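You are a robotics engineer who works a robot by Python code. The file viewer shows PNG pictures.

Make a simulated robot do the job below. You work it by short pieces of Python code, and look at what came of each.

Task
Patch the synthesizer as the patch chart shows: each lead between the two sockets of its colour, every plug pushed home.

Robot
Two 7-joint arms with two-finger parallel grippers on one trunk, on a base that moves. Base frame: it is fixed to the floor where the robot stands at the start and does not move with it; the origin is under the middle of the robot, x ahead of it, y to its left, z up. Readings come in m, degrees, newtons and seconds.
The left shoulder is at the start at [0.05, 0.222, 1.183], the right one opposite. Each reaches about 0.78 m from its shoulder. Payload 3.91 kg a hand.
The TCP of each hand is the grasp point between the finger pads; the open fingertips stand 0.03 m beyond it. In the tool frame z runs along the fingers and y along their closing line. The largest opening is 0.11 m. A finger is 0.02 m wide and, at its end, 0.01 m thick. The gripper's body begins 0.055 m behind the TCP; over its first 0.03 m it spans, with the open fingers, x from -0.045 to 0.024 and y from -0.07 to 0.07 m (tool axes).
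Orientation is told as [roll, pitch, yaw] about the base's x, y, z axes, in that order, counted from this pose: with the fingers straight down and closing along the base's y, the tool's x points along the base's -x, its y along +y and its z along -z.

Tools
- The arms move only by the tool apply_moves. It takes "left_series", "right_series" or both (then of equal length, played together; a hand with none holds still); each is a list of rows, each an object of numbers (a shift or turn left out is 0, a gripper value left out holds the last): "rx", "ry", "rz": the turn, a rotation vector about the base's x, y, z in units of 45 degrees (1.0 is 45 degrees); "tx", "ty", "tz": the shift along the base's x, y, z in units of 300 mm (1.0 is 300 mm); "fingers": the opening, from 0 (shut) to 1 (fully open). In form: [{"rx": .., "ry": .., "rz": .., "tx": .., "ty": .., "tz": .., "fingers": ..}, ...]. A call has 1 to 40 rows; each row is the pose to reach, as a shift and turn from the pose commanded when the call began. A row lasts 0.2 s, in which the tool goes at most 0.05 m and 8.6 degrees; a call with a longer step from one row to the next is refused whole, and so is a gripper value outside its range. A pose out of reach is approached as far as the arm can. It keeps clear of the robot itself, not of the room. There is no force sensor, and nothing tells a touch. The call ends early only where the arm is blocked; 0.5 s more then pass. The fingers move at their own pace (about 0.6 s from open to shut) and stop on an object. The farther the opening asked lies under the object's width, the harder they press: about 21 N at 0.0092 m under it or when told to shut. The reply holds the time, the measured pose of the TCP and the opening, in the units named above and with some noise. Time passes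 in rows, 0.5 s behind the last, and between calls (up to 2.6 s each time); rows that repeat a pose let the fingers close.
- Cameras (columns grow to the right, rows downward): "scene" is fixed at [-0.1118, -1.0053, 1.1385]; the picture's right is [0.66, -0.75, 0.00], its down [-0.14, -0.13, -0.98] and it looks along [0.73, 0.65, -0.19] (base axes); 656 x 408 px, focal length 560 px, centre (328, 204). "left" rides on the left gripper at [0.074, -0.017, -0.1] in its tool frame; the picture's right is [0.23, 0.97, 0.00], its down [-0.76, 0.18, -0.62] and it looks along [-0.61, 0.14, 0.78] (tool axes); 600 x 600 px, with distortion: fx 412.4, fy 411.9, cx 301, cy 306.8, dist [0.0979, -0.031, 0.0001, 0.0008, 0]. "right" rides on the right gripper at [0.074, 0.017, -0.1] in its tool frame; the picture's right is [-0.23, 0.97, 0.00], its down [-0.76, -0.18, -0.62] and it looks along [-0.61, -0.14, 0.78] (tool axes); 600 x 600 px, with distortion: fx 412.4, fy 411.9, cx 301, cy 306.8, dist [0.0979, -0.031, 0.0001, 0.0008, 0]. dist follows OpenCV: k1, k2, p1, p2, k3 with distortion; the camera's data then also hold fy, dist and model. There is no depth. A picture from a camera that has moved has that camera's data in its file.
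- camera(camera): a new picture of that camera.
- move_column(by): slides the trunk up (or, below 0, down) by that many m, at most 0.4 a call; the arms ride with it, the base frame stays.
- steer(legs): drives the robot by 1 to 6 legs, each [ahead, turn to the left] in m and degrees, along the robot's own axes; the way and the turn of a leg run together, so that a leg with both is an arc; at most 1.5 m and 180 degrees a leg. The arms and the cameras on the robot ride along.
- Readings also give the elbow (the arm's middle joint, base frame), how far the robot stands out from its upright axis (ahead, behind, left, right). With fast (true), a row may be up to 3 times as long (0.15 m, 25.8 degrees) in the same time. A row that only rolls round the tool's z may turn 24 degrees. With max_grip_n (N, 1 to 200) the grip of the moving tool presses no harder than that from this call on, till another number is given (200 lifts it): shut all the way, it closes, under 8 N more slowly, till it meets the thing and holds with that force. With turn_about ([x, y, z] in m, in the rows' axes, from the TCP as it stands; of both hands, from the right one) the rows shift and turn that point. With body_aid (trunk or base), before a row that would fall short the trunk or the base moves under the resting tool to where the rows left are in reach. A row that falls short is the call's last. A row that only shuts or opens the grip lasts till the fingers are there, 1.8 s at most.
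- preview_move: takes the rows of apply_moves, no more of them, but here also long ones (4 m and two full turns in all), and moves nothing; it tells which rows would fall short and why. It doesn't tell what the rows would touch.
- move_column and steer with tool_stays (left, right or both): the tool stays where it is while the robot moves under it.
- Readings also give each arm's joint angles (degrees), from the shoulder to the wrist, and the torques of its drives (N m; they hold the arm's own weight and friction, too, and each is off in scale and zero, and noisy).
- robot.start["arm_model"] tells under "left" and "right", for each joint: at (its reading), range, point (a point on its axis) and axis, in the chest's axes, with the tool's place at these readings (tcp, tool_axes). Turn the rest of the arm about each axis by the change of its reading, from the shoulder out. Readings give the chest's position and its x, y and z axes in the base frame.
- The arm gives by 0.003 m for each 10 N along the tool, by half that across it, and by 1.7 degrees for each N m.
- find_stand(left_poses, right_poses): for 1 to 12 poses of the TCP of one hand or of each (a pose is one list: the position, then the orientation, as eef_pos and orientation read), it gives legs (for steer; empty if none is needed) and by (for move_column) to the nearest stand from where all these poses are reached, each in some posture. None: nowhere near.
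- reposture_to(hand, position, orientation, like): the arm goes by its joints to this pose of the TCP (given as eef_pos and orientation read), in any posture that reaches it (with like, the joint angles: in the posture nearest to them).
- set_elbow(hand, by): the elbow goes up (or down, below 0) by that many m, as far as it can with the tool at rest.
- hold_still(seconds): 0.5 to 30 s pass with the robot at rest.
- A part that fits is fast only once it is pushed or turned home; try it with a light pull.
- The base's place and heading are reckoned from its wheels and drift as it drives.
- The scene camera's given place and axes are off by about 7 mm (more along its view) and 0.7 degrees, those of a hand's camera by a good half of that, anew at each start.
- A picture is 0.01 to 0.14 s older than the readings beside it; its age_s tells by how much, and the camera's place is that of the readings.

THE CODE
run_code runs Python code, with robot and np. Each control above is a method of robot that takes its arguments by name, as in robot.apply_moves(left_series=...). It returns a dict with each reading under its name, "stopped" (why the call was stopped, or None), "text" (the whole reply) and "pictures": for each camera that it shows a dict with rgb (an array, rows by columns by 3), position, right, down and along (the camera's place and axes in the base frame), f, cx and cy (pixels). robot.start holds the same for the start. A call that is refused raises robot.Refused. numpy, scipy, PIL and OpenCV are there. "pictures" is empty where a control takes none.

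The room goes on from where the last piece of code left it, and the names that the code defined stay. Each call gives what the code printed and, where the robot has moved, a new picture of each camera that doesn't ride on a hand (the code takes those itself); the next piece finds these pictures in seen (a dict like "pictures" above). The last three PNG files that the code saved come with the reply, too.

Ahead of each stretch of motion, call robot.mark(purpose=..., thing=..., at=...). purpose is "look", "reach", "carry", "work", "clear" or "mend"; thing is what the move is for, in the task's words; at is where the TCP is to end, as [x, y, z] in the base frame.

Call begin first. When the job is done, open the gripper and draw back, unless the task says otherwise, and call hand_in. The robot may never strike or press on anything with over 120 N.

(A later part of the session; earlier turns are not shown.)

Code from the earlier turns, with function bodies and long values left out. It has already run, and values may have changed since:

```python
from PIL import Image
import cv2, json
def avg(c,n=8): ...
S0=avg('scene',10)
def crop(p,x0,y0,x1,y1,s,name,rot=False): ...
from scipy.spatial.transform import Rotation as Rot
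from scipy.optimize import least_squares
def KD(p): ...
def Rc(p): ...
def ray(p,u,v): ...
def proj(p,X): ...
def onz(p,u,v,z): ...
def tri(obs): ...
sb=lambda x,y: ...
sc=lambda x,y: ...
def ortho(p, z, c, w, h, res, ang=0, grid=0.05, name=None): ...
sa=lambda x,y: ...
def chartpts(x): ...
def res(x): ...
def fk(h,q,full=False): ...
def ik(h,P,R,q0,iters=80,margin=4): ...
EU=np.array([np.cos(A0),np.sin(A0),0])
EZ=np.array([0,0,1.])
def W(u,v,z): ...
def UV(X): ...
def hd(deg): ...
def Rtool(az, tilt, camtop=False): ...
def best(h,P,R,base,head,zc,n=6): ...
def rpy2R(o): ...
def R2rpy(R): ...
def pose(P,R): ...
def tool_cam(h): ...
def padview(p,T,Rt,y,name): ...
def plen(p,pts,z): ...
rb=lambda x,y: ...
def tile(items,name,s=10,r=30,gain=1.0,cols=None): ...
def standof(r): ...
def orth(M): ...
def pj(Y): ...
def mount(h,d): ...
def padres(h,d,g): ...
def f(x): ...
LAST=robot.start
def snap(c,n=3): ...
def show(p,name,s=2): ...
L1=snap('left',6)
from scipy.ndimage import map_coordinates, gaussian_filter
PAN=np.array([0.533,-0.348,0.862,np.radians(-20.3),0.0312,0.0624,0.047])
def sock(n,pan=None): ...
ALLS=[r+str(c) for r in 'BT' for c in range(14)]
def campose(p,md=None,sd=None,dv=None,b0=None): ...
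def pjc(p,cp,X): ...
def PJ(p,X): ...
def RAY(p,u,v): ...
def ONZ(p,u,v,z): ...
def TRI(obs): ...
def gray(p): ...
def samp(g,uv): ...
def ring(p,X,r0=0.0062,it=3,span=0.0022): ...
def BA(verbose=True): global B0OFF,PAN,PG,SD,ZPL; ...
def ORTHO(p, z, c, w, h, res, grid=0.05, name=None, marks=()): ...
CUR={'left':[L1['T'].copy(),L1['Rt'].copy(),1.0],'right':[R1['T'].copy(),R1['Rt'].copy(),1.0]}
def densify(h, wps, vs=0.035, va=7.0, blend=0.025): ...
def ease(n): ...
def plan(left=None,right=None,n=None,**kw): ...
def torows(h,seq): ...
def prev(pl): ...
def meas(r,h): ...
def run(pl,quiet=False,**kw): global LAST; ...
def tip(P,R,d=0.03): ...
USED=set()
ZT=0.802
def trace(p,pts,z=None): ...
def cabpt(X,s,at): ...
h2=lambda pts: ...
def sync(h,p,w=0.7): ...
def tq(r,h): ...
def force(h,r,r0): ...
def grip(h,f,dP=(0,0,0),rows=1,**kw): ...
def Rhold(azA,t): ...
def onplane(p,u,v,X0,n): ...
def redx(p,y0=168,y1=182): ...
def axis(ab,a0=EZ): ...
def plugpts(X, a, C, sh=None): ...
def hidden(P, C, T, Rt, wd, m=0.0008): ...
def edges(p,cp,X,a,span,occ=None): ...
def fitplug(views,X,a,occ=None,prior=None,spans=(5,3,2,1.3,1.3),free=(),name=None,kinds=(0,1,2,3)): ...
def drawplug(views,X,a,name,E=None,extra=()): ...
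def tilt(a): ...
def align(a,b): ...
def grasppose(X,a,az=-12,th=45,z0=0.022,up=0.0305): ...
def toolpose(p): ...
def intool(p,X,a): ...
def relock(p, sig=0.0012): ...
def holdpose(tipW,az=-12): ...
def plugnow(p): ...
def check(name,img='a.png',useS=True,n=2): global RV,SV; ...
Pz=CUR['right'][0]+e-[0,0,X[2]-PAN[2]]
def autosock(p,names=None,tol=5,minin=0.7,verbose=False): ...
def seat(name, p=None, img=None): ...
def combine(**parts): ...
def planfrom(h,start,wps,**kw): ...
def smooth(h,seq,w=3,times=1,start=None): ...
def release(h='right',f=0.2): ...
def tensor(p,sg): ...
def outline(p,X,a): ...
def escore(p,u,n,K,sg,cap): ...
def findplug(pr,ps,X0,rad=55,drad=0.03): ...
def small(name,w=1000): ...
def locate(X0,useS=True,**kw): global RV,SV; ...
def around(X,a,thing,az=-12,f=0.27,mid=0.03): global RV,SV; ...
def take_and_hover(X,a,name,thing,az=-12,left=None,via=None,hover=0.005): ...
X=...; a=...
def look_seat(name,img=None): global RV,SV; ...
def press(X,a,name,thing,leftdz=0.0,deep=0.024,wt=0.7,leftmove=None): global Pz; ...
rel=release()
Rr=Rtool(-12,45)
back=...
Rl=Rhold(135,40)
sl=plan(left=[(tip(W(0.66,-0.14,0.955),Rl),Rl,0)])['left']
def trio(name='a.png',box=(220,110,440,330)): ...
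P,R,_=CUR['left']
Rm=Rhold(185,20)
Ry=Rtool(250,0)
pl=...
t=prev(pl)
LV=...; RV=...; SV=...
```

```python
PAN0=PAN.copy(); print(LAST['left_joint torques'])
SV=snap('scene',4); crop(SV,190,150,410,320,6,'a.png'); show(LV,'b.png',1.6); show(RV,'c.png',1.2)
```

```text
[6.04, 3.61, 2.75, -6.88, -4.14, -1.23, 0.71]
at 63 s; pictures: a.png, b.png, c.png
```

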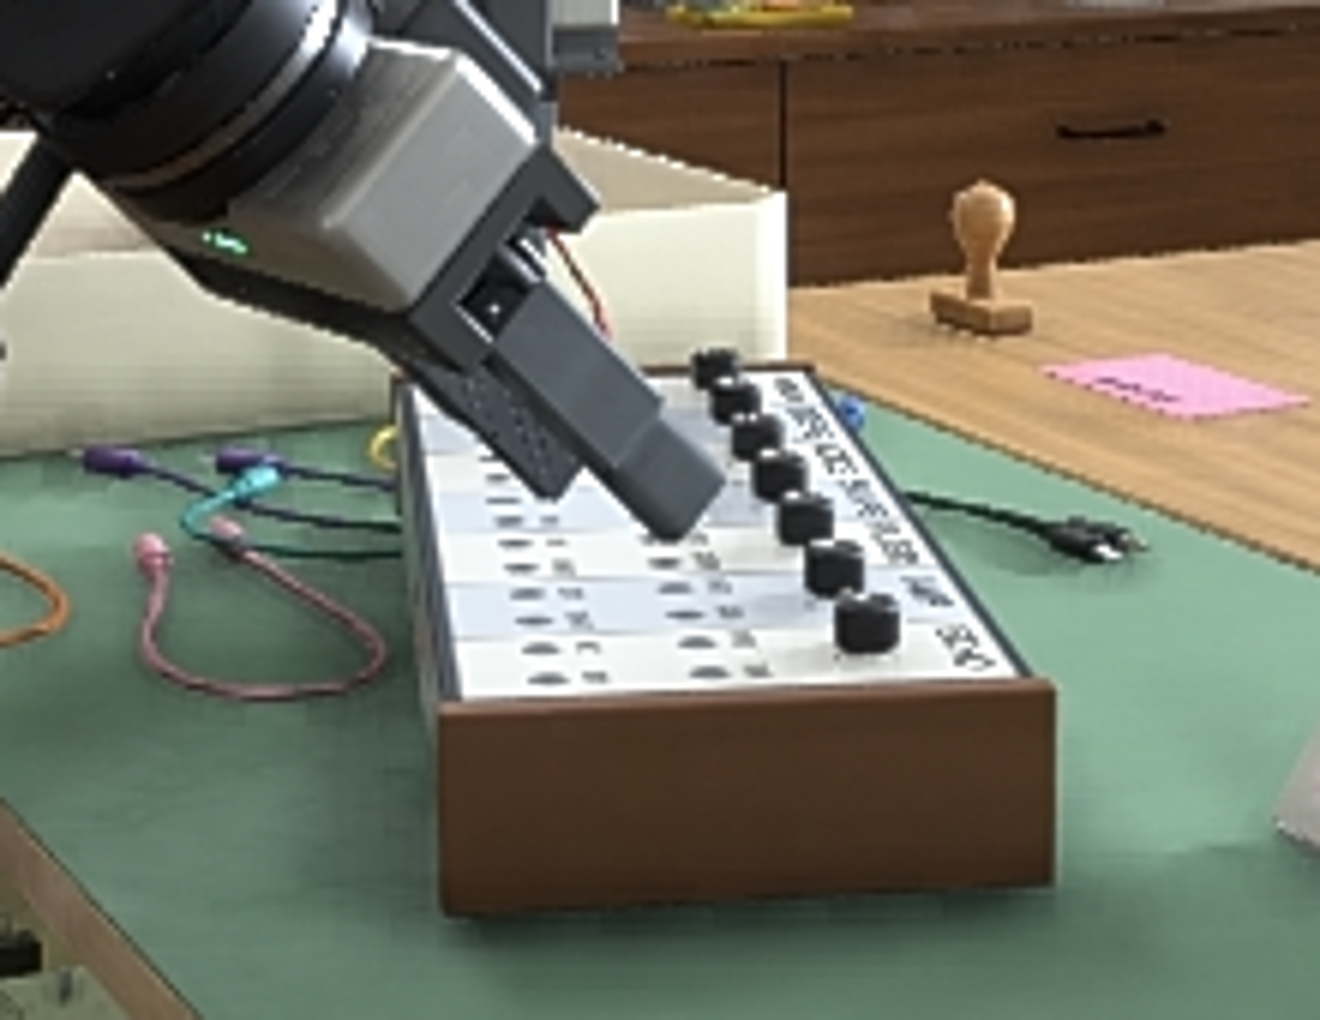

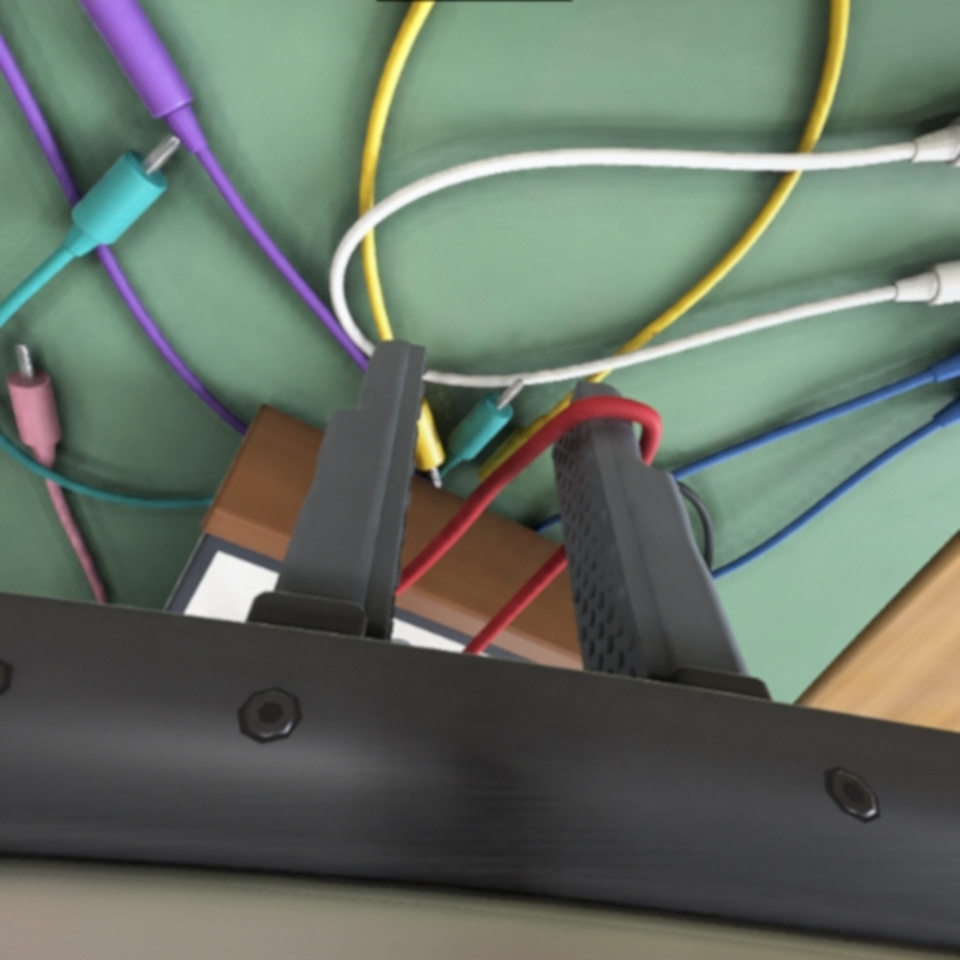

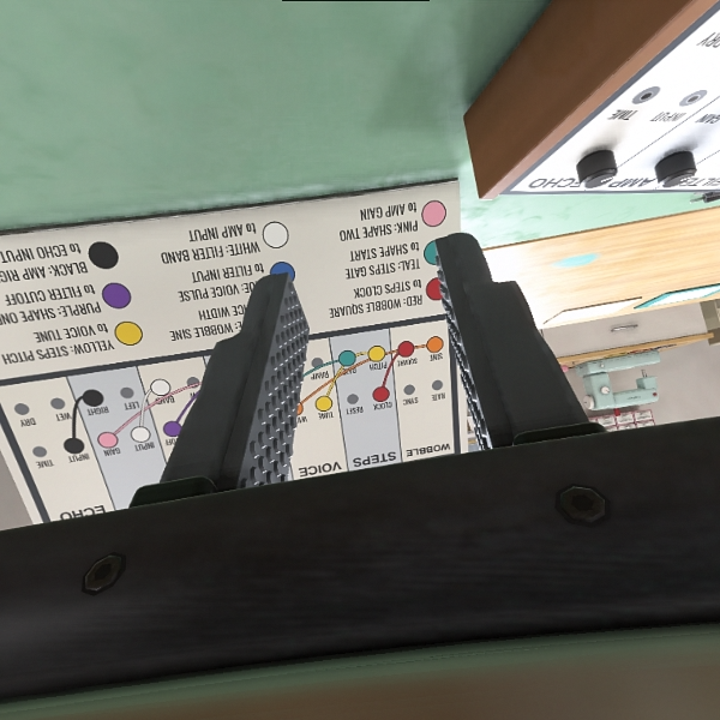

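```python
def panaxes(pan): a=pan[3]; return np.array([np.cos(a),np.sin(a),0]),np.array([-np.sin(a),np.cos(a),0])
def topan(X,pan): eu,ev=panaxes(pan); d=np.array(X)-pan[:3]; return np.array([d@eu,d@ev,d[2]])
def frompan(x,pan): eu,ev=panaxes(pan); return pan[:3]+x[0]*eu+x[1]*ev+x[2]*EZ
for n,q in dict(frontL_top=(806/2,94/2),backL_top=(842/2,561/2),front_in=(768/2,108/2)).items(): print(n,topan(ONZ(L1,*q,PAN[2]+0.003),PAN0))
print('right end',[topan(ONZ(S0,*sc(*q),PAN[2]+0.003),PAN0) for q in [(1122,853),(1830,637)]])
z6=lambda x,y:(190+x/6-.5,150+y/6-.5)
ob={'B13':z6(549,679),'B12':z6(541,649),'B11':z6(533,621),'B10':z6(526,594),'B9':z6(520,567),'B8':z6(515,543),'T13':z6(709,672),'T12':z6(696,641),'T11':z6(685,614),'T10':z6(675,588),'T9':z6(665,562)}
def fitpan(items,x0):
    def f(x):
        pan=PAN.copy(); pan[[0,1,3]]=x
        return np.concatenate([(PJ(p,np.array([sock(k,pan) for k in o]))-np.array(list(o.values()))).ravel() for p,o in items])
    s=least_squares(f,x0,x_scale=1e-3,loss='soft_l1',f_scale=0.5); pan=PAN.copy(); pan[[0,1,3]]=s.x; return pan,np.abs(s.fun).max()
PAN,e=fitpan([(SV,ob),(RV,{'T13':(646/1.2-.5,95/1.2-.5),'T12':(693/1.2-.5,98/1.2-.5)})],[0.75,-0.05,-0.75]); print(e,UV(PAN[:3]),np.degrees(PAN[3]),'was',UV(PAN0[:3]),np.degrees(PAN0[3]))
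print('B1',UV(sock('B1')),'T2',UV(sock('T2')),'B13',UV(sock('B13')))
T,R=toolpose(LV); print('hooked finger',UV(T+R@[0,0.02,0.024]))
print('left end corners seen',topan(ONZ(LV,203/1.6,527/1.6,PAN[2]+0.003),PAN),topan(ONZ(LV,263/1.6,406/1.6,0.806),PAN))
```

```text
frontL_top [-0.0322  0.0325  0.003 ]
backL_top [0.1385 0.033  0.003 ]
front_in [-0.0317  0.0216  0.003 ]
right end [array([-0.0356, -0.4345,  0.003 ]), array([ 0.1343, -0.4337,  0.003 ])]
0.4859898981824813 [0.7474 0.2373 0.8605] -40.48650896511946 was [ 0.6178 -0.1507  0.8605] -20.950649830189587
B1 [0.7367 0.2087 0.8605] T2 [0.7692 0.1641 0.8605] B13 [ 0.6087 -0.1338  0.8605]
hooked finger [0.8188 0.348  0.8933]
left end corners seen [-0.0324  0.0249  0.003 ] [-0.0322  0.0325 -0.0545]
at 63 s; pictures: none, as the robot has not moved
```

```python
mid=(sock('B1')+sock('T2'))/2+[0,0,0.038]; T,R=toolpose(LV); hk=T+R@[0,0.02,0.024]; dirh=(hk-mid)*[1,1,0]; dirh/=np.linalg.norm(dirh)
CUR['left'][0]=CUR['left'][0]+0.0
def hookpose(d,h,t): R=Rtool(248,t); return mid+d*dirh+h*EZ-R@[0,0.02,0.024],R
wl=[(*hookpose(0.15,0.0,0),0.3,0.02),(*hookpose(0.118,0.065,8),0.3,0.025),(*hookpose(0.065,0.12,15),0.3,0.025)]
Rr=Rtool(-28,45); cR=np.array([-0.030,-0.385,-0.033])
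pl=plan(left=wl,right=[(tip(frompan(cR+[-0.04,-0.05,0.06],PAN),Rr),Rr,0.1),(tip(frompan(cR+[-0.025,0,0],PAN),Rr),Rr,0.0,0.02)])
t=prev(pl); print(len(pl['left']),t)
if t.startswith('every'):
    robot.mark(purpose='mend',thing='red lead',at=[float(x) for x in pl['left'][-1][0]])
    r=run(pl); print(r['left_joint torques']); LV=snap('left',1); SV=snap('scene',1); RV=snap('right',1); trio(box=(200,100,400,300))
```

```text
11 every row is in reach
left t 65.7 uv [0.7589 0.2525 1.0395] err mm [ 1.2 -1.  -2.2] deg [-0.04 -0.09  0.23] w 0.0326 q [113.8, 84.6, -95.2, 75.1, -78.0, 103.6, 110.7] elbow [0.49 0.37 1.13]
right t 65.7 uv [ 0.5401 -0.1015  0.8471] err mm [-0.  -0.4 -1.6] deg [ 0.17  0.02 -0.06] w 0.0002 q [73.9, -2.8, -105.2, 107.9, -154.8, 87.0, -81.4] elbow [ 0.37 -0.36  1.03]
[5.99, -6.25, 5.28, 0.35, 0.3, 0.1, 0.05]
at 66 s; pictures: scene, a.png
```

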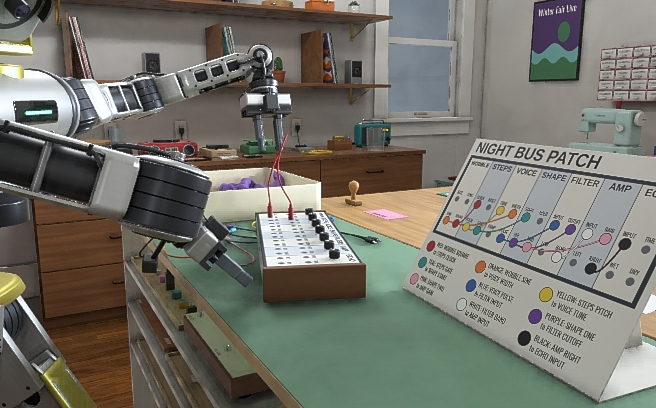

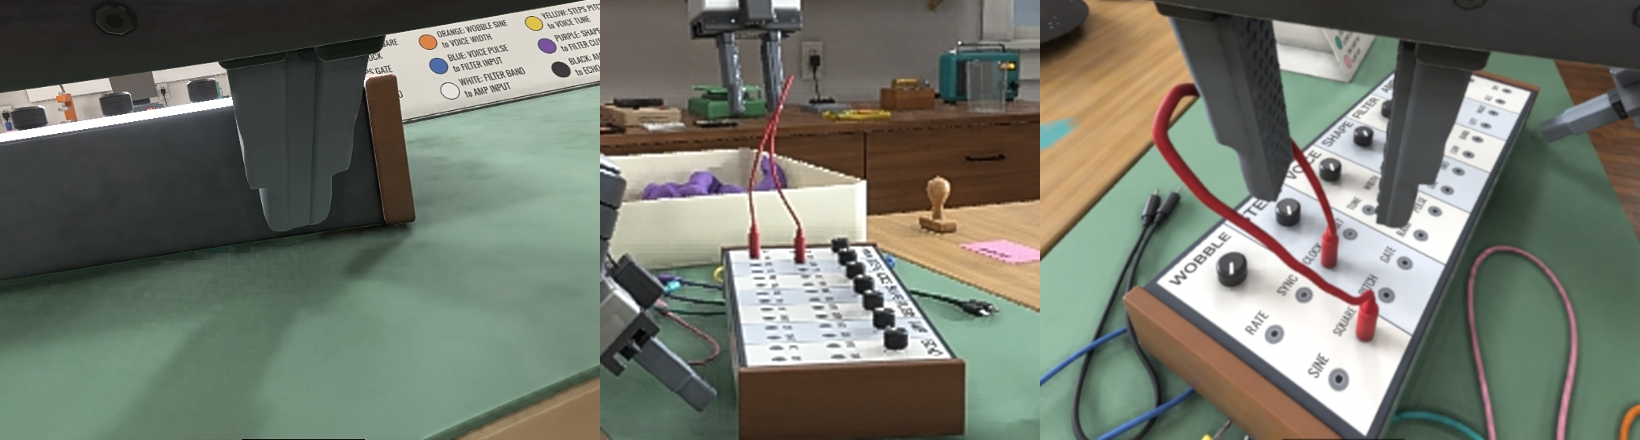

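```python
P,R,_=CUR['left']; R2_=Rtool(248,8)
pl=plan(left=[(tip(P+0.03*R[:,2]+[0,0,0.062],R2_),R2_,0.2,0.02)])
robot.mark(purpose='mend',thing='red lead',at=[float(x) for x in pl['left'][-1][0]])
r=run(pl); print(r['left_joint torques']); LV=snap('left',1); SV=snap('scene',1); RV=snap('right',1); trio(box=(200,80,400,280))
```

```text
left t 67.4 uv [0.7572 0.2486 1.1038] err mm [-0.4 -1.4 -0.6] deg [-0.37  0.15  0.3 ] w 0.0223 q [119.2, 77.7, -90.7, 71.2, -84.7, 115.4, 113.2] elbow [0.51 0.35 1.16]
[6.45, -6.64, 4.63, 0.37, 0.16, 0.02, 0.02]
at 68 s; pictures: scene, a.png
```

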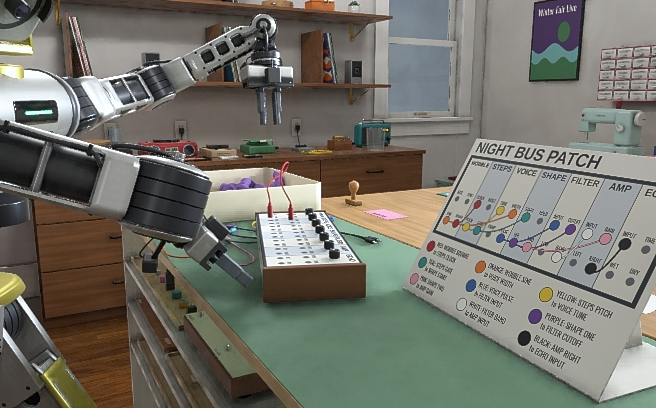

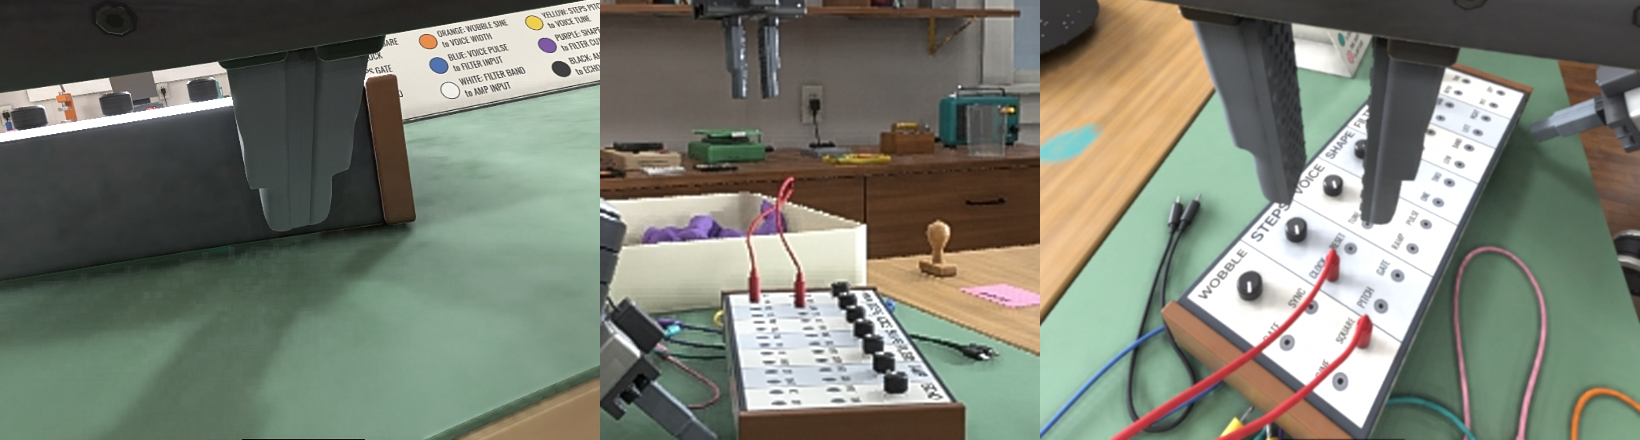

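```python
autosock(LV); print(LV['obs'].keys())
if len(LV['obs'])>=5:
    PAN,e=fitpan([(LV,LV['obs']),(SV,ob)],PAN[[0,1,3]]); print(e,UV(PAN[:3]),np.degrees(PAN[3]))
PAN1=PAN.copy()
COF=np.array([0.0515,-0.2005,0]); RHO2=0.2**2+0.06**2
def simpush(pan,cL,path):
    pan=pan.copy(); out=[]
    for d in np.diff(path,axis=0):
        c=frompan(COF,pan); r_=(frompan(cL,pan)-c)[:2]; rp=np.array([-r_[1],r_[0]])
        v=np.linalg.solve(np.eye(2)+np.outer(rp,rp)/RHO2,d[:2]); w=rp@v/RHO2
        c[:2]+=v; pan[3]+=w; eu,ev=panaxes(pan); pan[:3]=c-COF[0]*eu-COF[1]*ev; out.append(pan.copy())
    return out
for uL in (-0.008,0.01):
  cL=np.array([uL,0.033,-0.027])
  for bow in (0,0.015,0.03):
    s_=np.linspace(0,1,200)[:,None]; A=frompan(cL,PAN1);B=frompan(cL,PAN0); path=A+(B-A)*s_-EU*bow*np.sin(np.pi*s_)
    o=simpush(PAN1,cL,path); print(uL,bow,[ (round(np.degrees(q[3]),1),round(UV(frompan([-0.034,-0.434,0],q))[0],3)) for q in o[::33]])
print('target',np.degrees(PAN0[3]),UV(frompan([-0.034,-0.434,0],PAN0)),UV(A),UV(B))
o_,d_=RAY(SV,286.5,161); print([ (topan(o_+d_*t,PAN).round(3),PJ(LV,o_+d_*t)[0].round()) for t in (1.3,1.35,1.4,1.45)])
```

```text
dict_keys(['B0', 'B2', 'B3', 'B4', 'B5', 'B6', 'B7', 'B8', 'B9', 'B10', 'T0', 'T1', 'T3', 'T10'])
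0.46652020534344274 [0.7484 0.2371 0.8605] -40.66596586504554
-0.008 0 [(np.float64(-40.6), np.float64(0.563)), (np.float64(-38.2), np.float64(0.558)), (np.float64(-35.4), np.float64(0.556)), (np.float64(-32.1), np.float64(0.558)), (np.float64(-28.3), np.float64(0.564)), (np.float64(-23.9), np.float64(0.576)), (np.float64(-18.9), np.float64(0.593))]
-0.008 0.015 [(np.float64(-40.6), np.float64(0.563)), (np.float64(-37.1), np.float64(0.559)), (np.float64(-33.3), np.float64(0.559)), (np.float64(-29.4), np.float64(0.564)), (np.float64(-25.4), np.float64(0.574)), (np.float64(-21.4), np.float64(0.589)), (np.float64(-17.0), np.float64(0.609))]
-0.008 0.03 [(np.float64(-40.5), np.float64(0.563)), (np.float64(-35.9), np.float64(0.56)), (np.float64(-31.2), np.float64(0.562)), (np.float64(-26.7), np.float64(0.571)), (np.float64(-22.6), np.float64(0.585)), (np.float64(-18.9), np.float64(0.602)), (np.float64(-15.2), np.float64(0.624))]
0.01 0 [(np.float64(-40.6), np.float64(0.563)), (np.float64(-38.9), np.float64(0.552)), (np.float64(-37.0), np.float64(0.543)), (np.float64(-34.7), np.float64(0.537)), (np.float64(-32.0), np.float64(0.535)), (np.float64(-28.9), np.float64(0.536)), (np.float64(-25.3), np.float64(0.541))]
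0.01 0.015 [(np.float64(-40.6), np.float64(0.563)), (np.float64(-37.8), np.float64(0.553)), (np.float64(-34.9), np.float64(0.546)), (np.float64(-32.0), np.float64(0.544)), (np.float64(-29.1), np.float64(0.545)), (np.float64(-26.3), np.float64(0.549)), (np.float64(-23.4), np.float64(0.557))]
0.01 0.03 [(np.float64(-40.6), np.float64(0.563)), (np.float64(-36.7), np.float64(0.554)), (np.float64(-32.8), np.float64(0.55)), (np.float64(-29.2), np.float64(0.55)), (np.float64(-26.2), np.float64(0.555)), (np.float64(-23.8), np.float64(0.562)), (np.float64(-21.5), np.float64(0.572))]
target -20.950649830189587 [ 0.5766 -0.5841  0.8605] [0.7694 0.2644 0.8335] [ 0.6283 -0.1179  0.8335]
[(array([ 0.041, -0.027,  0.132]), array([326., 228.])), (array([0.045, 0.022, 0.126]), array([389., 156.])), (array([0.048, 0.072, 0.12 ]), array([473.,  59.])), (array([0.052, 0.121, 0.115]), array([591., -75.]))]
at 68 s; pictures: none, as the robot has not moved
```

```python
cL=np.array([-0.005,0.033,-0.027]); Rp=Rhold(100,45)
def pushpose(pan,gap=0.0,R=None):
    R=Rp if R is None else R; eu,ev=panaxes(pan)
    cs=np.array([R@[sx*0.01,sy*0.008,0.029] for sx in (-1,1) for sy in (-1,1)]); lead=cs[np.argmin(cs@ev)]
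    return frompan(cL+[0,gap,0.004],pan)-lead
Ps=pushpose(PAN1,0.015); Ra=Rhold(190,10); Rb=Rhold(125,35)
pl=plan(left=[(tip(W(0.69,0.31,1.05),Ra),Ra,0),(tip(W(0.70,0.335,0.92),Rb),Rb,0),(Ps+W(-0.012,0.02,0.015),Rp,0,0.025),(Ps,Rp,0,0.012)])
t=prev(pl); print(len(pl['left']),t)
if t.startswith('every'):
    robot.mark(purpose='mend',thing='synthesizer',at=[float(x) for x in Ps])
    r=run(pl); print(r['left_joint torques']); LV=snap('left',1); SV=snap('scene',1); RV=snap('right',1); trio(box=(180,110,400,310))
```

```text
27 left hand would fall short: row 7, 8, 9, 10, 11, 12, 13, 14 (row 7: joint 1, 6 at its end (1 is at the shoulder); short by 0.013 m and 7.0 degrees; another posture of the arm reaches the last pose; with body_aid the robot looks for a place from which the rows are in reach)
at 68 s; pictures: scene
```

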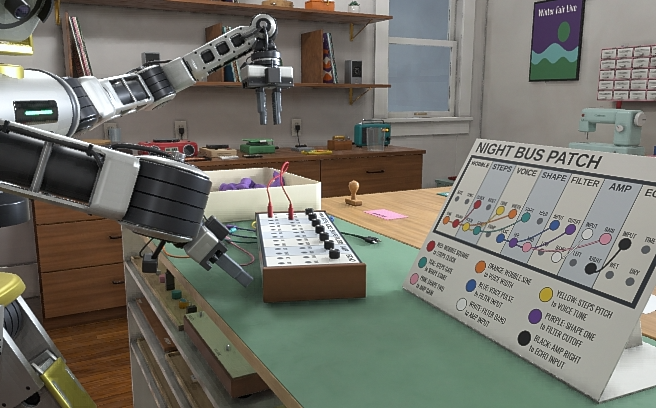

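```python
okpl=None
for (t1,t2,u1,z1) in [(30,40,0.72,1.05),(35,45,0.72,1.04),(20,30,0.73,1.05),(40,50,0.73,1.05),(25,25,0.73,1.03)]:
    Ra=Rhold(200,t1); Rb=Rhold(140,t2)
    pl=plan(left=[(tip(W(u1,0.30,z1),Ra),Ra,0),(tip(W(0.725,0.325,0.92),Rb),Rb,0),(Ps+W(-0.012,0.02,0.015),Rp,0,0.025),(Ps,Rp,0,0.012)])
    t=prev(pl); print((t1,t2,u1,z1),len(pl['left']),t[:200])
    if t.startswith('every'): okpl=pl;break
if okpl:
    robot.mark(purpose='mend',thing='synthesizer',at=[float(x) for x in Ps])
    r=run(okpl); print(r['left_joint torques']); LV=snap('left',1); SV=snap('scene',1); RV=snap('right',1); trio(box=(180,110,400,310))
```

```text
(30, 40, 0.72, 1.05) 27 every row is in reach
left t 74.2 uv [0.7534 0.3115 0.8525] err mm [-0.3 -0.2  1.6] deg [-0.05  0.28  0.12] w 0.0 q [147.6, 115.4, -141.6, 73.0, -68.9, 69.0, -72.0] elbow [0.4  0.39 1.01]
[2.05, -11.35, 5.59, 2.31, 0.63, -0.1, 0.05]
at 74 s; pictures: scene, a.png
```

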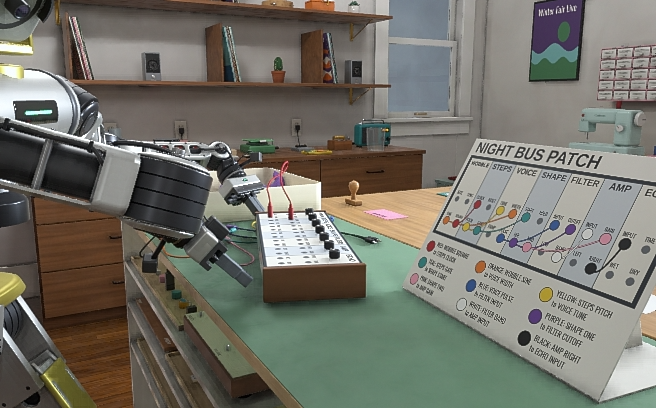

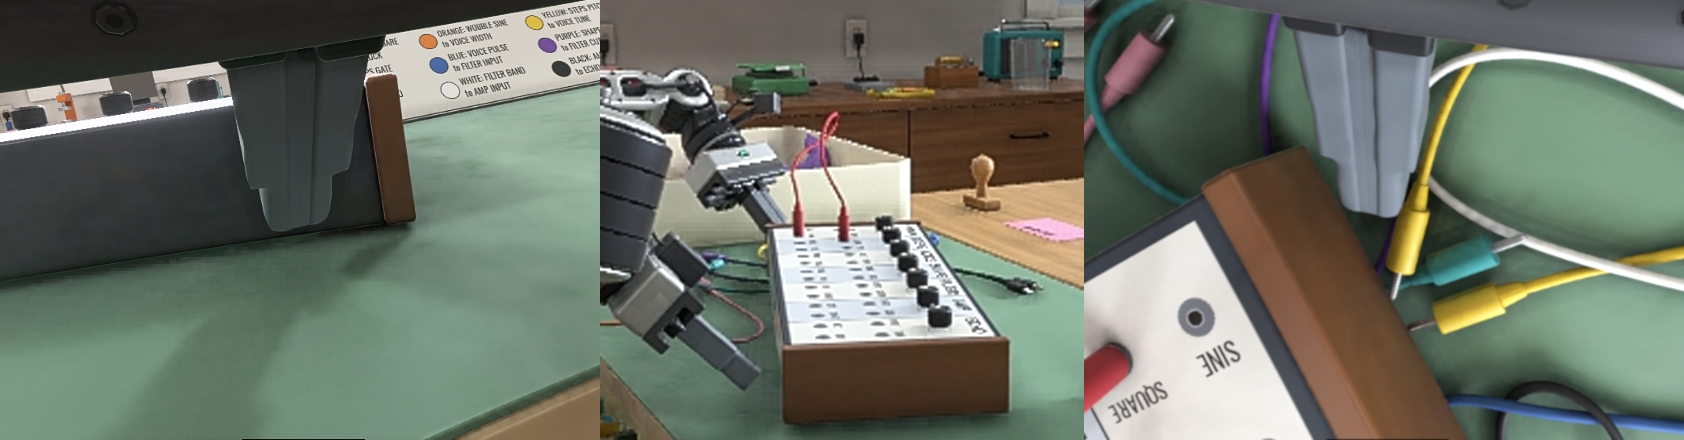

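```python
s_=np.linspace(0,1,201)[:,None]; A=frompan(cL,PAN1);B=frompan(cL,PAN0); sim=[PAN1]+simpush(PAN1,cL,A+(B-A)*s_)
print([ (round(np.degrees(q[3]),1),round(UV(frompan([-0.034,-0.434,0],q))[0],3)) for q in sim[::40]])
def Rpush(i): return Rhold(100-18*i/200,45)
def guard(pan): 
    R=Rtool(-28+(np.degrees(pan[3])+40.6)*0.6,45); return tip(frompan(cR+[-0.007-0.005,0,0],pan),R),R
idx=[0,3,8]+list(range(16,105,8))+[108,110]
sl=[(pushpose(sim[i],-0.004*min(1,i/8),Rpush(i)),Rpush(i),0) for i in idx]; sl=[((CUR['left'][0]+sl[0][0])/2,Rp,0)]+sl
sr=[(*guard(sim[max(0,i-2)]),0) for i in [0]+idx]
pl=dict(left=sl,right=sr); t=prev(pl); print(t)
if t.startswith('every'):
    robot.mark(purpose='mend',thing='synthesizer',at=[float(x) for x in sl[-1][0]])
    r=run(pl); print(r['left_joint torques']); LV=snap('left',1); SV=snap('scene',1); RV=snap('right',1); trio(box=(200,130,480,380))
```

```text
[(np.float64(-40.7), np.float64(0.563)), (np.float64(-37.9), np.float64(0.556)), (np.float64(-34.5), np.float64(0.553)), (np.float64(-30.5), np.float64(0.557)), (np.float64(-25.7), np.float64(0.567)), (np.float64(-19.9), np.float64(0.585))]
every row is in reach
STOPPED stopped in row 15 (left hand): the arm was blocked; the commanded pose is now the measured one
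left t 77.6 uv [0.6978 0.151  0.8507] err mm [0. 0. 0.] deg [0. 0. 0.] w 0.0 q [131.9, 111.5, -143.9, 107.8, -78.7, 46.6, -47.1] elbow [0.39 0.41 1.04]
right t 77.6 uv [ 0.5373 -0.281   0.8478] err mm [0. 0. 0.] deg [0. 0. 0.] w 0.0002 q [83.0, 31.1, -110.7, 119.2, -155.4, 61.8, -92.5] elbow [ 0.27 -0.51  1.08]
[3.55, -7.28, 5.48, 2.16, 0.67, -0.32, 0.01]
at 78 s; pictures: scene, a.png
```

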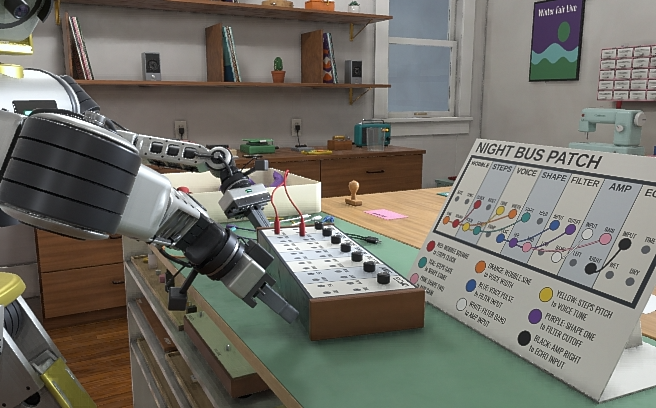

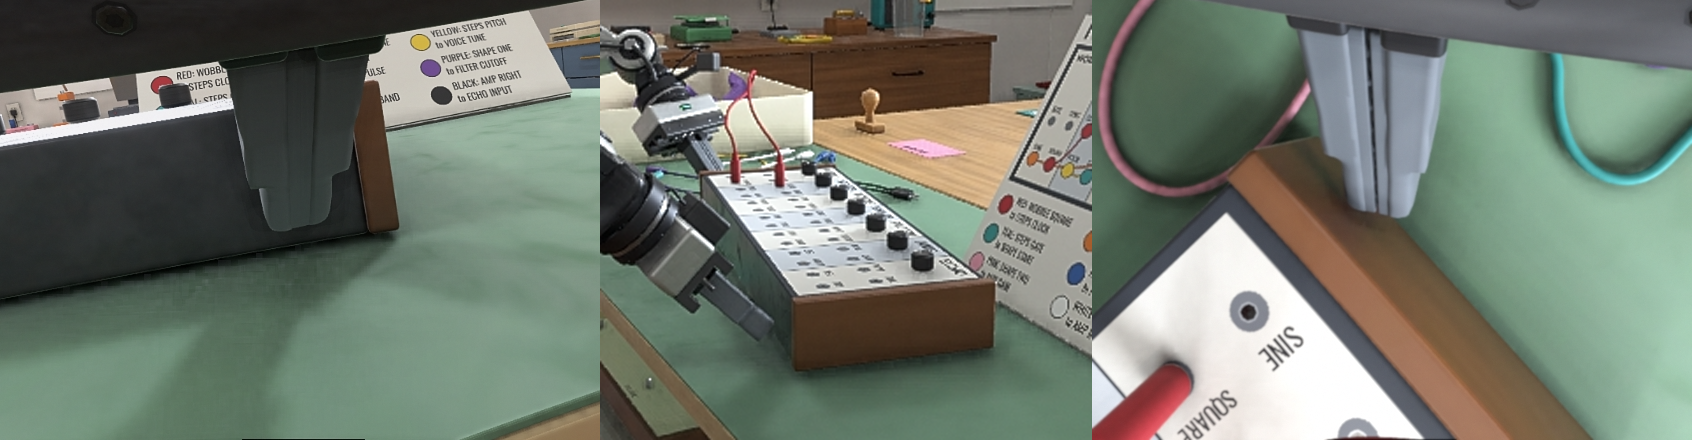

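```python
def scenesock(p,pan,names=None,tol=1.5):
    o={}
    for n in (names or ALLS):
        if n in USED: continue
        X=sock(n,pan); q=ring(p,X,r0=0.0058,span=0.003)
        if q is not None and np.linalg.norm(q[0]-PJ(p,X)[0])<tol and abs(q[1]-0.0058)<0.0009 and q[2]>0.3: o[n]=q[0]
    return o
def trackpan(p,pan,rng_=0.03):
    g=gaussian_filter(gray(p),0.8); best=(-1e9,); names=[n for n in ALLS if n not in USED]
    for dyaw in np.radians(np.arange(-6,6.1,0.5)):
        q=pan.copy(); c=frompan(COF,q); q[3]+=dyaw; eu,ev=panaxes(q); q[:3]=c-COF[0]*eu-COF[1]*ev; X=np.array([sock(n,q) for n in names])
        for du in np.arange(-rng_,rng_,0.002):
            D=np.array([W(du,dv,0) for dv in np.arange(-rng_,rng_,0.003)]); u=PJ(p,(X[None]+D[:,None]).reshape(-1,3)).reshape(len(D),-1,2)
            s=(np.minimum(np.minimum(samp(g,u+[0,4]),samp(g,u-[0,4])),samp(g,u-[7,0]))-(samp(g,u-[2.2,0])+samp(g,u+[2.2,0]))/2).mean(1); j=s.argmax()
            if s[j]>best[0]: qq=q.copy(); qq[:3]+=D[j]; best=(s[j],qq)
    pan=best[1]
    for it in range(2):
        o=scenesock(p,pan); pan,e=fitpan([(p,o)],pan[[0,1,3]])
    return pan,len(o),round(e,2)
SV=snap('scene',3); PAN,n,e=trackpan(SV,sim[96]); print(n,e,UV(PAN[:3]),np.degrees(PAN[3]),'sim',UV(sim[96][:3]),np.degrees(sim[96][3]))
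print('B0 seen by left',UV(ONZ(LV,600-(1249-1092)-1,440-311-1,PAN[2])))
T,R=toolpose(LV); cs=np.array([T+R@[sx*0.01,sy*0.008,0.029] for sx in (-1,1) for sy in (-1,1)]); print([topan(c,PAN) for c in cs])
cL2=cL.copy(); lead=min([topan(c,PAN) for c in cs],key=lambda x:x[1]); cL2[0]=lead[0]
for bow in (-0.015,0,0.015):
    A=frompan(cL2,PAN);B=frompan(cL2,PAN0); o=simpush(PAN,cL2,A+(B-A)*s_-EU*bow*np.sin(np.pi*s_)); print(bow,[(round(np.degrees(q[3]),1),round(UV(frompan([-0.034,-0.434,0],q))[0],3)) for q in o[49::50]])
```

```text
20 0.34 [0.6805 0.0285 0.8605] -32.95598799867555 sim [0.6846 0.0505 0.8605] -32.995644577446484
B0 seen by left [0.6926 0.0879 0.8605]
[array([ 0.0016,  0.1177, -0.037 ]), array([-0.0112,  0.1081, -0.0374]), array([ 0.0101,  0.1059, -0.0234]), array([-0.0027,  0.0962, -0.0238])]
-0.015 [(np.float64(-32.0), np.float64(0.551)), (np.float64(-30.0), np.float64(0.553)), (np.float64(-26.6), np.float64(0.559)), (np.float64(-21.9), np.float64(0.569))]
0 [(np.float64(-30.5), np.float64(0.552)), (np.float64(-27.7), np.float64(0.557)), (np.float64(-24.6), np.float64(0.564)), (np.float64(-21.2), np.float64(0.574))]
0.015 [(np.float64(-28.9), np.float64(0.554)), (np.float64(-25.4), np.float64(0.561)), (np.float64(-22.7), np.float64(0.57)), (np.float64(-20.5), np.float64(0.58))]
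at 78 s; pictures: none, as the robot has not moved
```

```python
PAN[:3]+=panaxes(PAN)[1]*PAN[5]; PAN,e=fitpan([(SV,scenesock(SV,PAN))],PAN[[0,1,3]]); print(e,UV(PAN[:3]),np.degrees(PAN[3]))
lead=min([topan(c,PAN) for c in cs],key=lambda x:x[1]); print(lead); cL=np.array([lead[0],0.033,-0.027])
res_=[]
for bow in np.arange(-0.02,0.031,0.005):
    A=frompan(cL,PAN);B=frompan(cL,PAN0); o=simpush(PAN,cL,A+(B-A)*s_-EU*bow*np.sin(np.pi*s_)); res_.append((abs(o[-1][3]-PAN0[3]),bow,[PAN.copy()]+o))
_,bow,sim=min(res_,key=lambda x:x[0]); print(bow,[(round(np.degrees(q[3]),1),round(UV(frompan([-0.034,-0.434,0],q))[0],3)) for q in sim[::40]])
def Rpush(i): return Rhold(91-9*i/200,45)
idx=[4,12,22,34,46,58,70,82,94,106,118,130,142,152,158]
sl=[(pushpose(sim[i],-0.008*min(1,i/12),Rpush(i)),Rpush(i),0) for i in idx]
sr=[(*guard(sim[max(0,i-8)]),0) for i in idx]
pl=dict(left=sl,right=sr); t=prev(pl); print(t)
if t.startswith('every'):
    robot.mark(purpose='mend',thing='synthesizer',at=[float(x) for x in sl[-1][0]])
    r=run(pl); print(r['left_joint torques']); LV=snap('left',1); SV=snap('scene',3); RV=snap('right',1); trio(box=(230,140,560,408))
```

```text
0.33703656597748477 [0.6939 0.0879 0.8605] -32.905543383066046
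[-0.0024  0.0353 -0.0238]
-0.02 [(np.float64(-32.9), np.float64(0.564)), (np.float64(-32.2), np.float64(0.564)), (np.float64(-30.8), np.float64(0.566)), (np.float64(-28.1), np.float64(0.571)), (np.float64(-24.2), np.float64(0.579)), (np.float64(-19.1), np.float64(0.591))]
every row is in reach
STOPPED stopped in row 4 (left hand): the arm was blocked; the commanded pose is now the measured one
left t 78.8 uv [0.6974 0.1421 0.8512] err mm [0. 0. 0.] deg [0. 0. 0.] w 0.0 q [128.7, 106.8, -144.8, 106.5, -71.8, 43.1, -51.5] elbow [0.41 0.41 1.06]
right t 78.8 uv [ 0.5453 -0.2843  0.8493] err mm [0. 0. 0.] deg [0. 0. 0.] w 0.0002 q [83.0, 31.3, -110.7, 117.6, -155.5, 60.1, -93.7] elbow [ 0.27 -0.51  1.08]
[3.78, -7.0, 5.47, 1.55, 0.46, -0.29, 0.02]
at 79 s; pictures: scene, a.png
```

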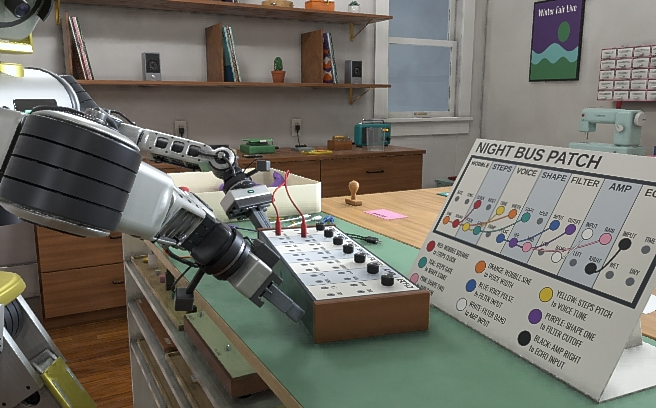

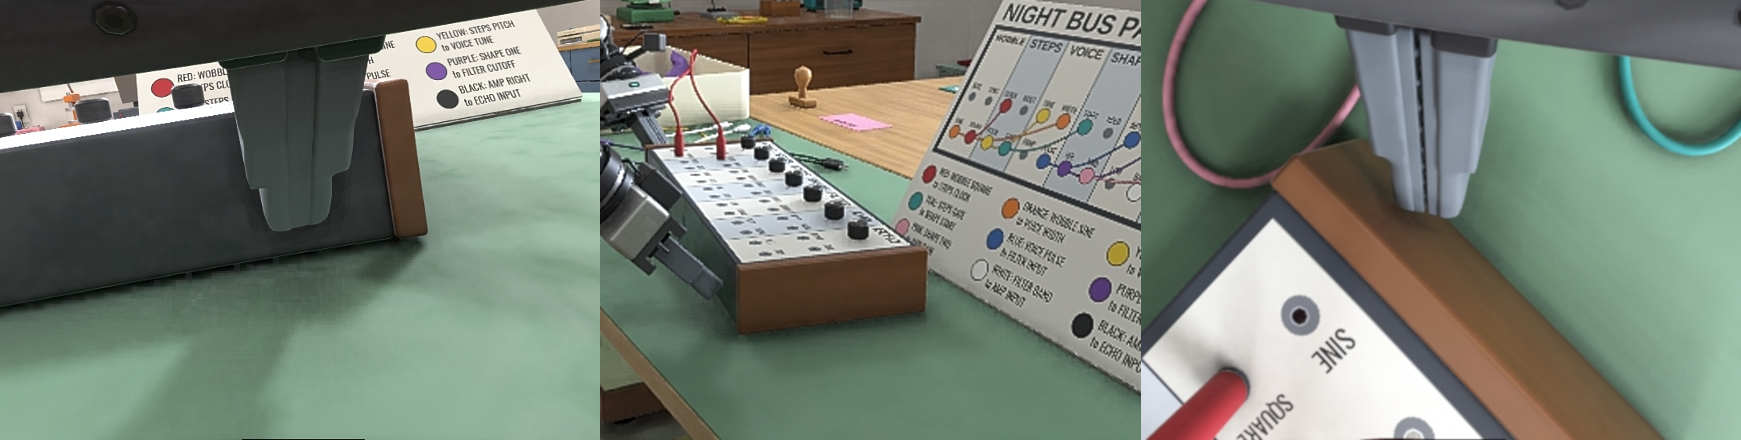

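```python
robot.mark(purpose='mend',thing='synthesizer',at=[float(x) for x in CUR['left'][0]])
r=robot.set_elbow(hand='left',by=0.12); LAST=r; print(r['stopped'],r['left_joint angles'],UV(r['left_elbow']),UV(r['left_eef_pos']),r['left_joint torques'])
SV=snap('scene',3); LV=snap('left',1); CUR['left'][:2]=[LV['T'],LV['Rt']]
PAN,n,e=trackpan(SV,PAN,0.02); print(n,e,UV(PAN[:3]),np.degrees(PAN[3]))
T,R=toolpose(LV); cs=np.array([T+R@[sx*0.01,sy*0.008,0.029] for sx in (-1,1) for sy in (-1,1)]); lead=min([topan(c,PAN) for c in cs],key=lambda x:x[1]); print(lead)
```

```text
None [11.3, 102.0, -48.1, 106.9, -27.5, 23.2, -81.4] [0.4529 0.3901 1.1661] [0.6972 0.1423 0.85  ] [4.73, 9.46, 4.48, 0.03, 0.19, 0.06, 0.08]
22 0.41 [0.692  0.0783 0.8605] -32.56407820409228
[-0.0012  0.036  -0.023 ]
at 82 s; pictures: scene
```

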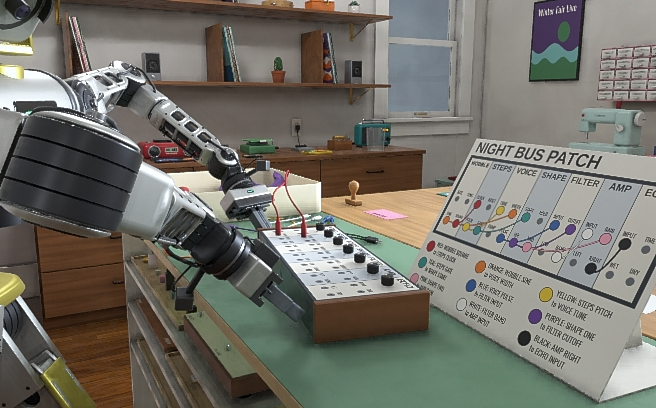

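```python
def pushplan(stop=0.0,step=0.012):
    global sim,cL
    cL=np.array([lead[0],0.033,-0.027]); res_=[]
    for bow in np.arange(-0.025,0.031,0.005):
        A=frompan(cL,PAN);B=frompan(cL,PAN0); o=simpush(PAN,cL,A+(B-A)*s_-EU*bow*np.sin(np.pi*s_)); res_.append((abs(o[-1][3]-PAN0[3]),bow,[PAN.copy()]+o))
    _,bow,sim=min(res_,key=lambda x:x[0]); Ltot=np.linalg.norm(B-A); print(bow,Ltot,[(round(float(np.degrees(q[3])),1),round(float(UV(frompan([-0.034,-0.434,0],q))[0]),3)) for q in sim[::50]])
    ds=[0.003,0.008,0.015]; 
    while ds[-1]+step<Ltot-stop-0.006: ds.append(ds[-1]+step)
    ds+=[Ltot-stop-0.003,Ltot-stop]; idx=[int(round(200*d/Ltot)) for d in ds]; R0_=CUR['left'][1]; P0=CUR['left'][0]; base=pushpose(sim[0],lead[1]-0.033,R0_)
    sl=[(P0-base+pushpose(sim[i],-0.004*min(1,d/0.015),R0_),R0_,0) for i,d in zip(idx,ds)]
    sr=[(*guard(sim[max(0,i-6)]),0) for i in idx]; off=CUR['right'][0]-guard(sim[0])[0]; sr=[(p+off*max(0,1-k/8),R_,f) for k,(p,R_,f) in enumerate(sr)]
    return dict(left=sl,right=sr)
def pushrun(pl):
    global LV,SV,RV,PAN,lead
    P0=CUR['left'][0].copy(); robot.mark(purpose='mend',thing='synthesizer',at=[float(x) for x in pl['left'][-1][0]])
    r=run(pl); print(r['left_joint torques']); LV=snap('left',1); SV=snap('scene',3); RV=snap('right',1); trio(box=(230,140,580,408)); small('a.png',1300)
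    T,R=toolpose(LV); cs=np.array([T+R@[sx*0.01,sy*0.008,0.029] for sx in (-1,1) for sy in (-1,1)])
    g=min(sim,key=lambda q:abs(min(topan(c,q)[1] for c in cs)-0.034)); PAN,n,e=trackpan(SV,g,0.02); lead=min([topan(c,PAN) for c in cs],key=lambda x:x[1])
    print(n,e,'B0',UV(PAN[:3]),np.degrees(PAN[3]),'lead',lead,'off from start: left end',(UV(sock('B0')-sock('B0',PAN0))*1000).round(),'right end',(UV(sock('B13')-sock('B13',PAN0))*1000).round())
pl=pushplan(stop=0.06); t=prev(pl); print(len(pl['left']),t)
if t.startswith('every'): pushrun(pl)
```

```text
-0.025 0.24242338809971029 [(-32.6, 0.564), (-32.2, 0.565), (-30.3, 0.567), (-25.9, 0.574), (-19.5, 0.588)]
18 every row is in reach
STOPPED stopped in row 7 (left hand): the arm was blocked; the commanded pose is now the measured one
left t 84.0 uv [0.6978 0.1197 0.8526] err mm [0. 0. 0.] deg [0. 0. 0.] w 0.0 q [-0.2, 101.5, -34.5, 109.6, -43.1, 19.9, -64.0] elbow [0.47 0.38 1.17]
right t 84.0 uv [ 0.5451 -0.3123  0.8495] err mm [0. 0. 0.] deg [0. 0. 0.] w 0.0002 q [84.5, 36.2, -111.4, 117.3, -154.3, 55.1, -97.1] elbow [ 0.25 -0.52  1.08]
[4.81, 9.43, 5.15, 0.49, 0.21, -0.21, 0.01]
20 0.36 B0 [0.6933 0.0564 0.8605] -32.67278153948075 lead [-0.0008  0.0364 -0.0238] off from start: left end [ 75. 207.   0.] right end [ -5. 217.   0.]
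at 84 s; pictures: scene, a.png
```

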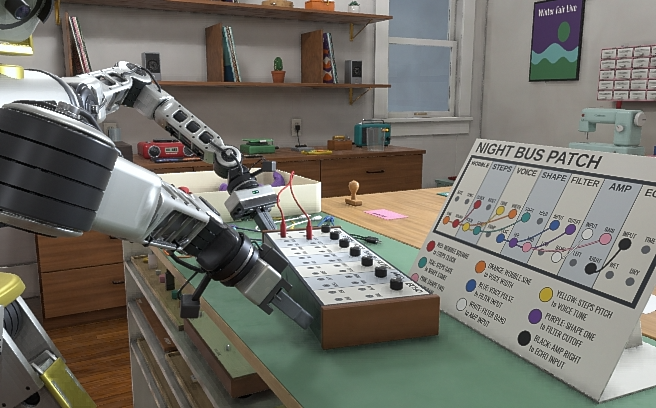

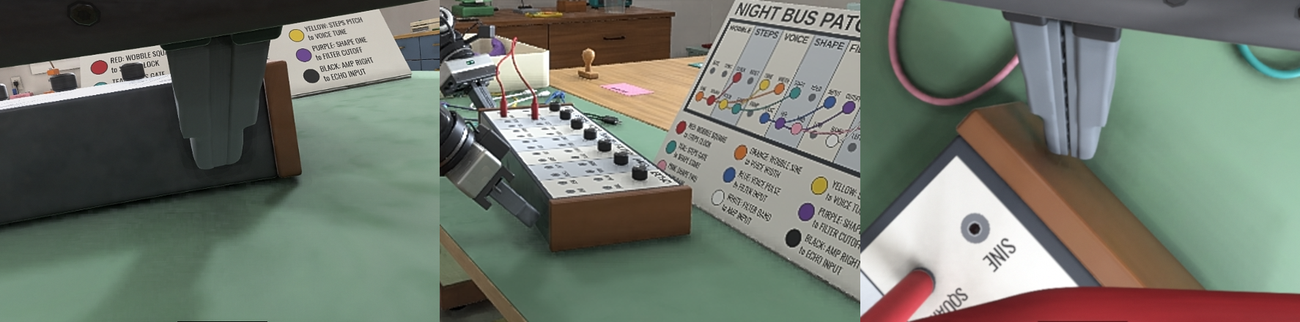

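```python
r0=LAST; pl=pushplan(stop=0.06,step=0.006); pl={h:s[:4] for h,s in pl.items()}
robot.mark(purpose='mend',thing='synthesizer',at=[float(x) for x in pl['left'][-1][0]])
rr0=robot.start; r=run(pl); print(force('left',r,r0),force('right',r,r0),r['left_joint torques'],r['chest position'],r['robot x, y, heading'])
SV=snap('scene',3); PAN,n,e=trackpan(SV,PAN,0.02); print(n,e,'B0',UV(PAN[:3]),np.degrees(PAN[3]))
RV=snap('right',1); T,R=toolpose(RV); print('right corner',topan(T+R@[-0.01,0.008,0.03],PAN),topan(T+R@[-0.01,-0.008,0.03],PAN))
crop(SV,230,170,450,360,5,'a.png')
```

```text
-0.025 0.22228278592101403 [(-32.7, 0.565), (-32.3, 0.565), (-30.3, 0.567), (-26.1, 0.574), (-19.8, 0.586)]
left t 85.5 uv [0.6969 0.0971 0.8523] err mm [ 1.1  4.2 -0.3] deg [ 0.3  -0.07  0.37] w 0.0 q [-13.0, 101.2, -20.6, 111.5, -54.7, 17.9, -50.2] elbow [0.48 0.38 1.16]
right t 85.5 uv [ 0.5464 -0.3239  0.8493] err mm [0.8 0.6 0.1] deg [-0.13  0.06  0.28] w 0.0002 q [85.0, 38.2, -111.8, 116.9, -153.8, 52.9, -98.6] elbow [ 0.24 -0.52  1.08]
[-2.6303 17.684   6.0656] [ 0.1262 -0.0426 -0.2103] [6.53, 5.72, 6.74, 4.78, 0.95, -0.4, -0.04] [0.1399, -0.0931, 1.1157] [0.141, -0.0945, -48.1]
23 0.25 B0 [0.6933 0.0362 0.8605] -32.55031391943719
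right corner [-0.0396 -0.3717 -0.0255] [-0.037  -0.3875 -0.0255]
at 86 s; pictures: scene, a.png
```

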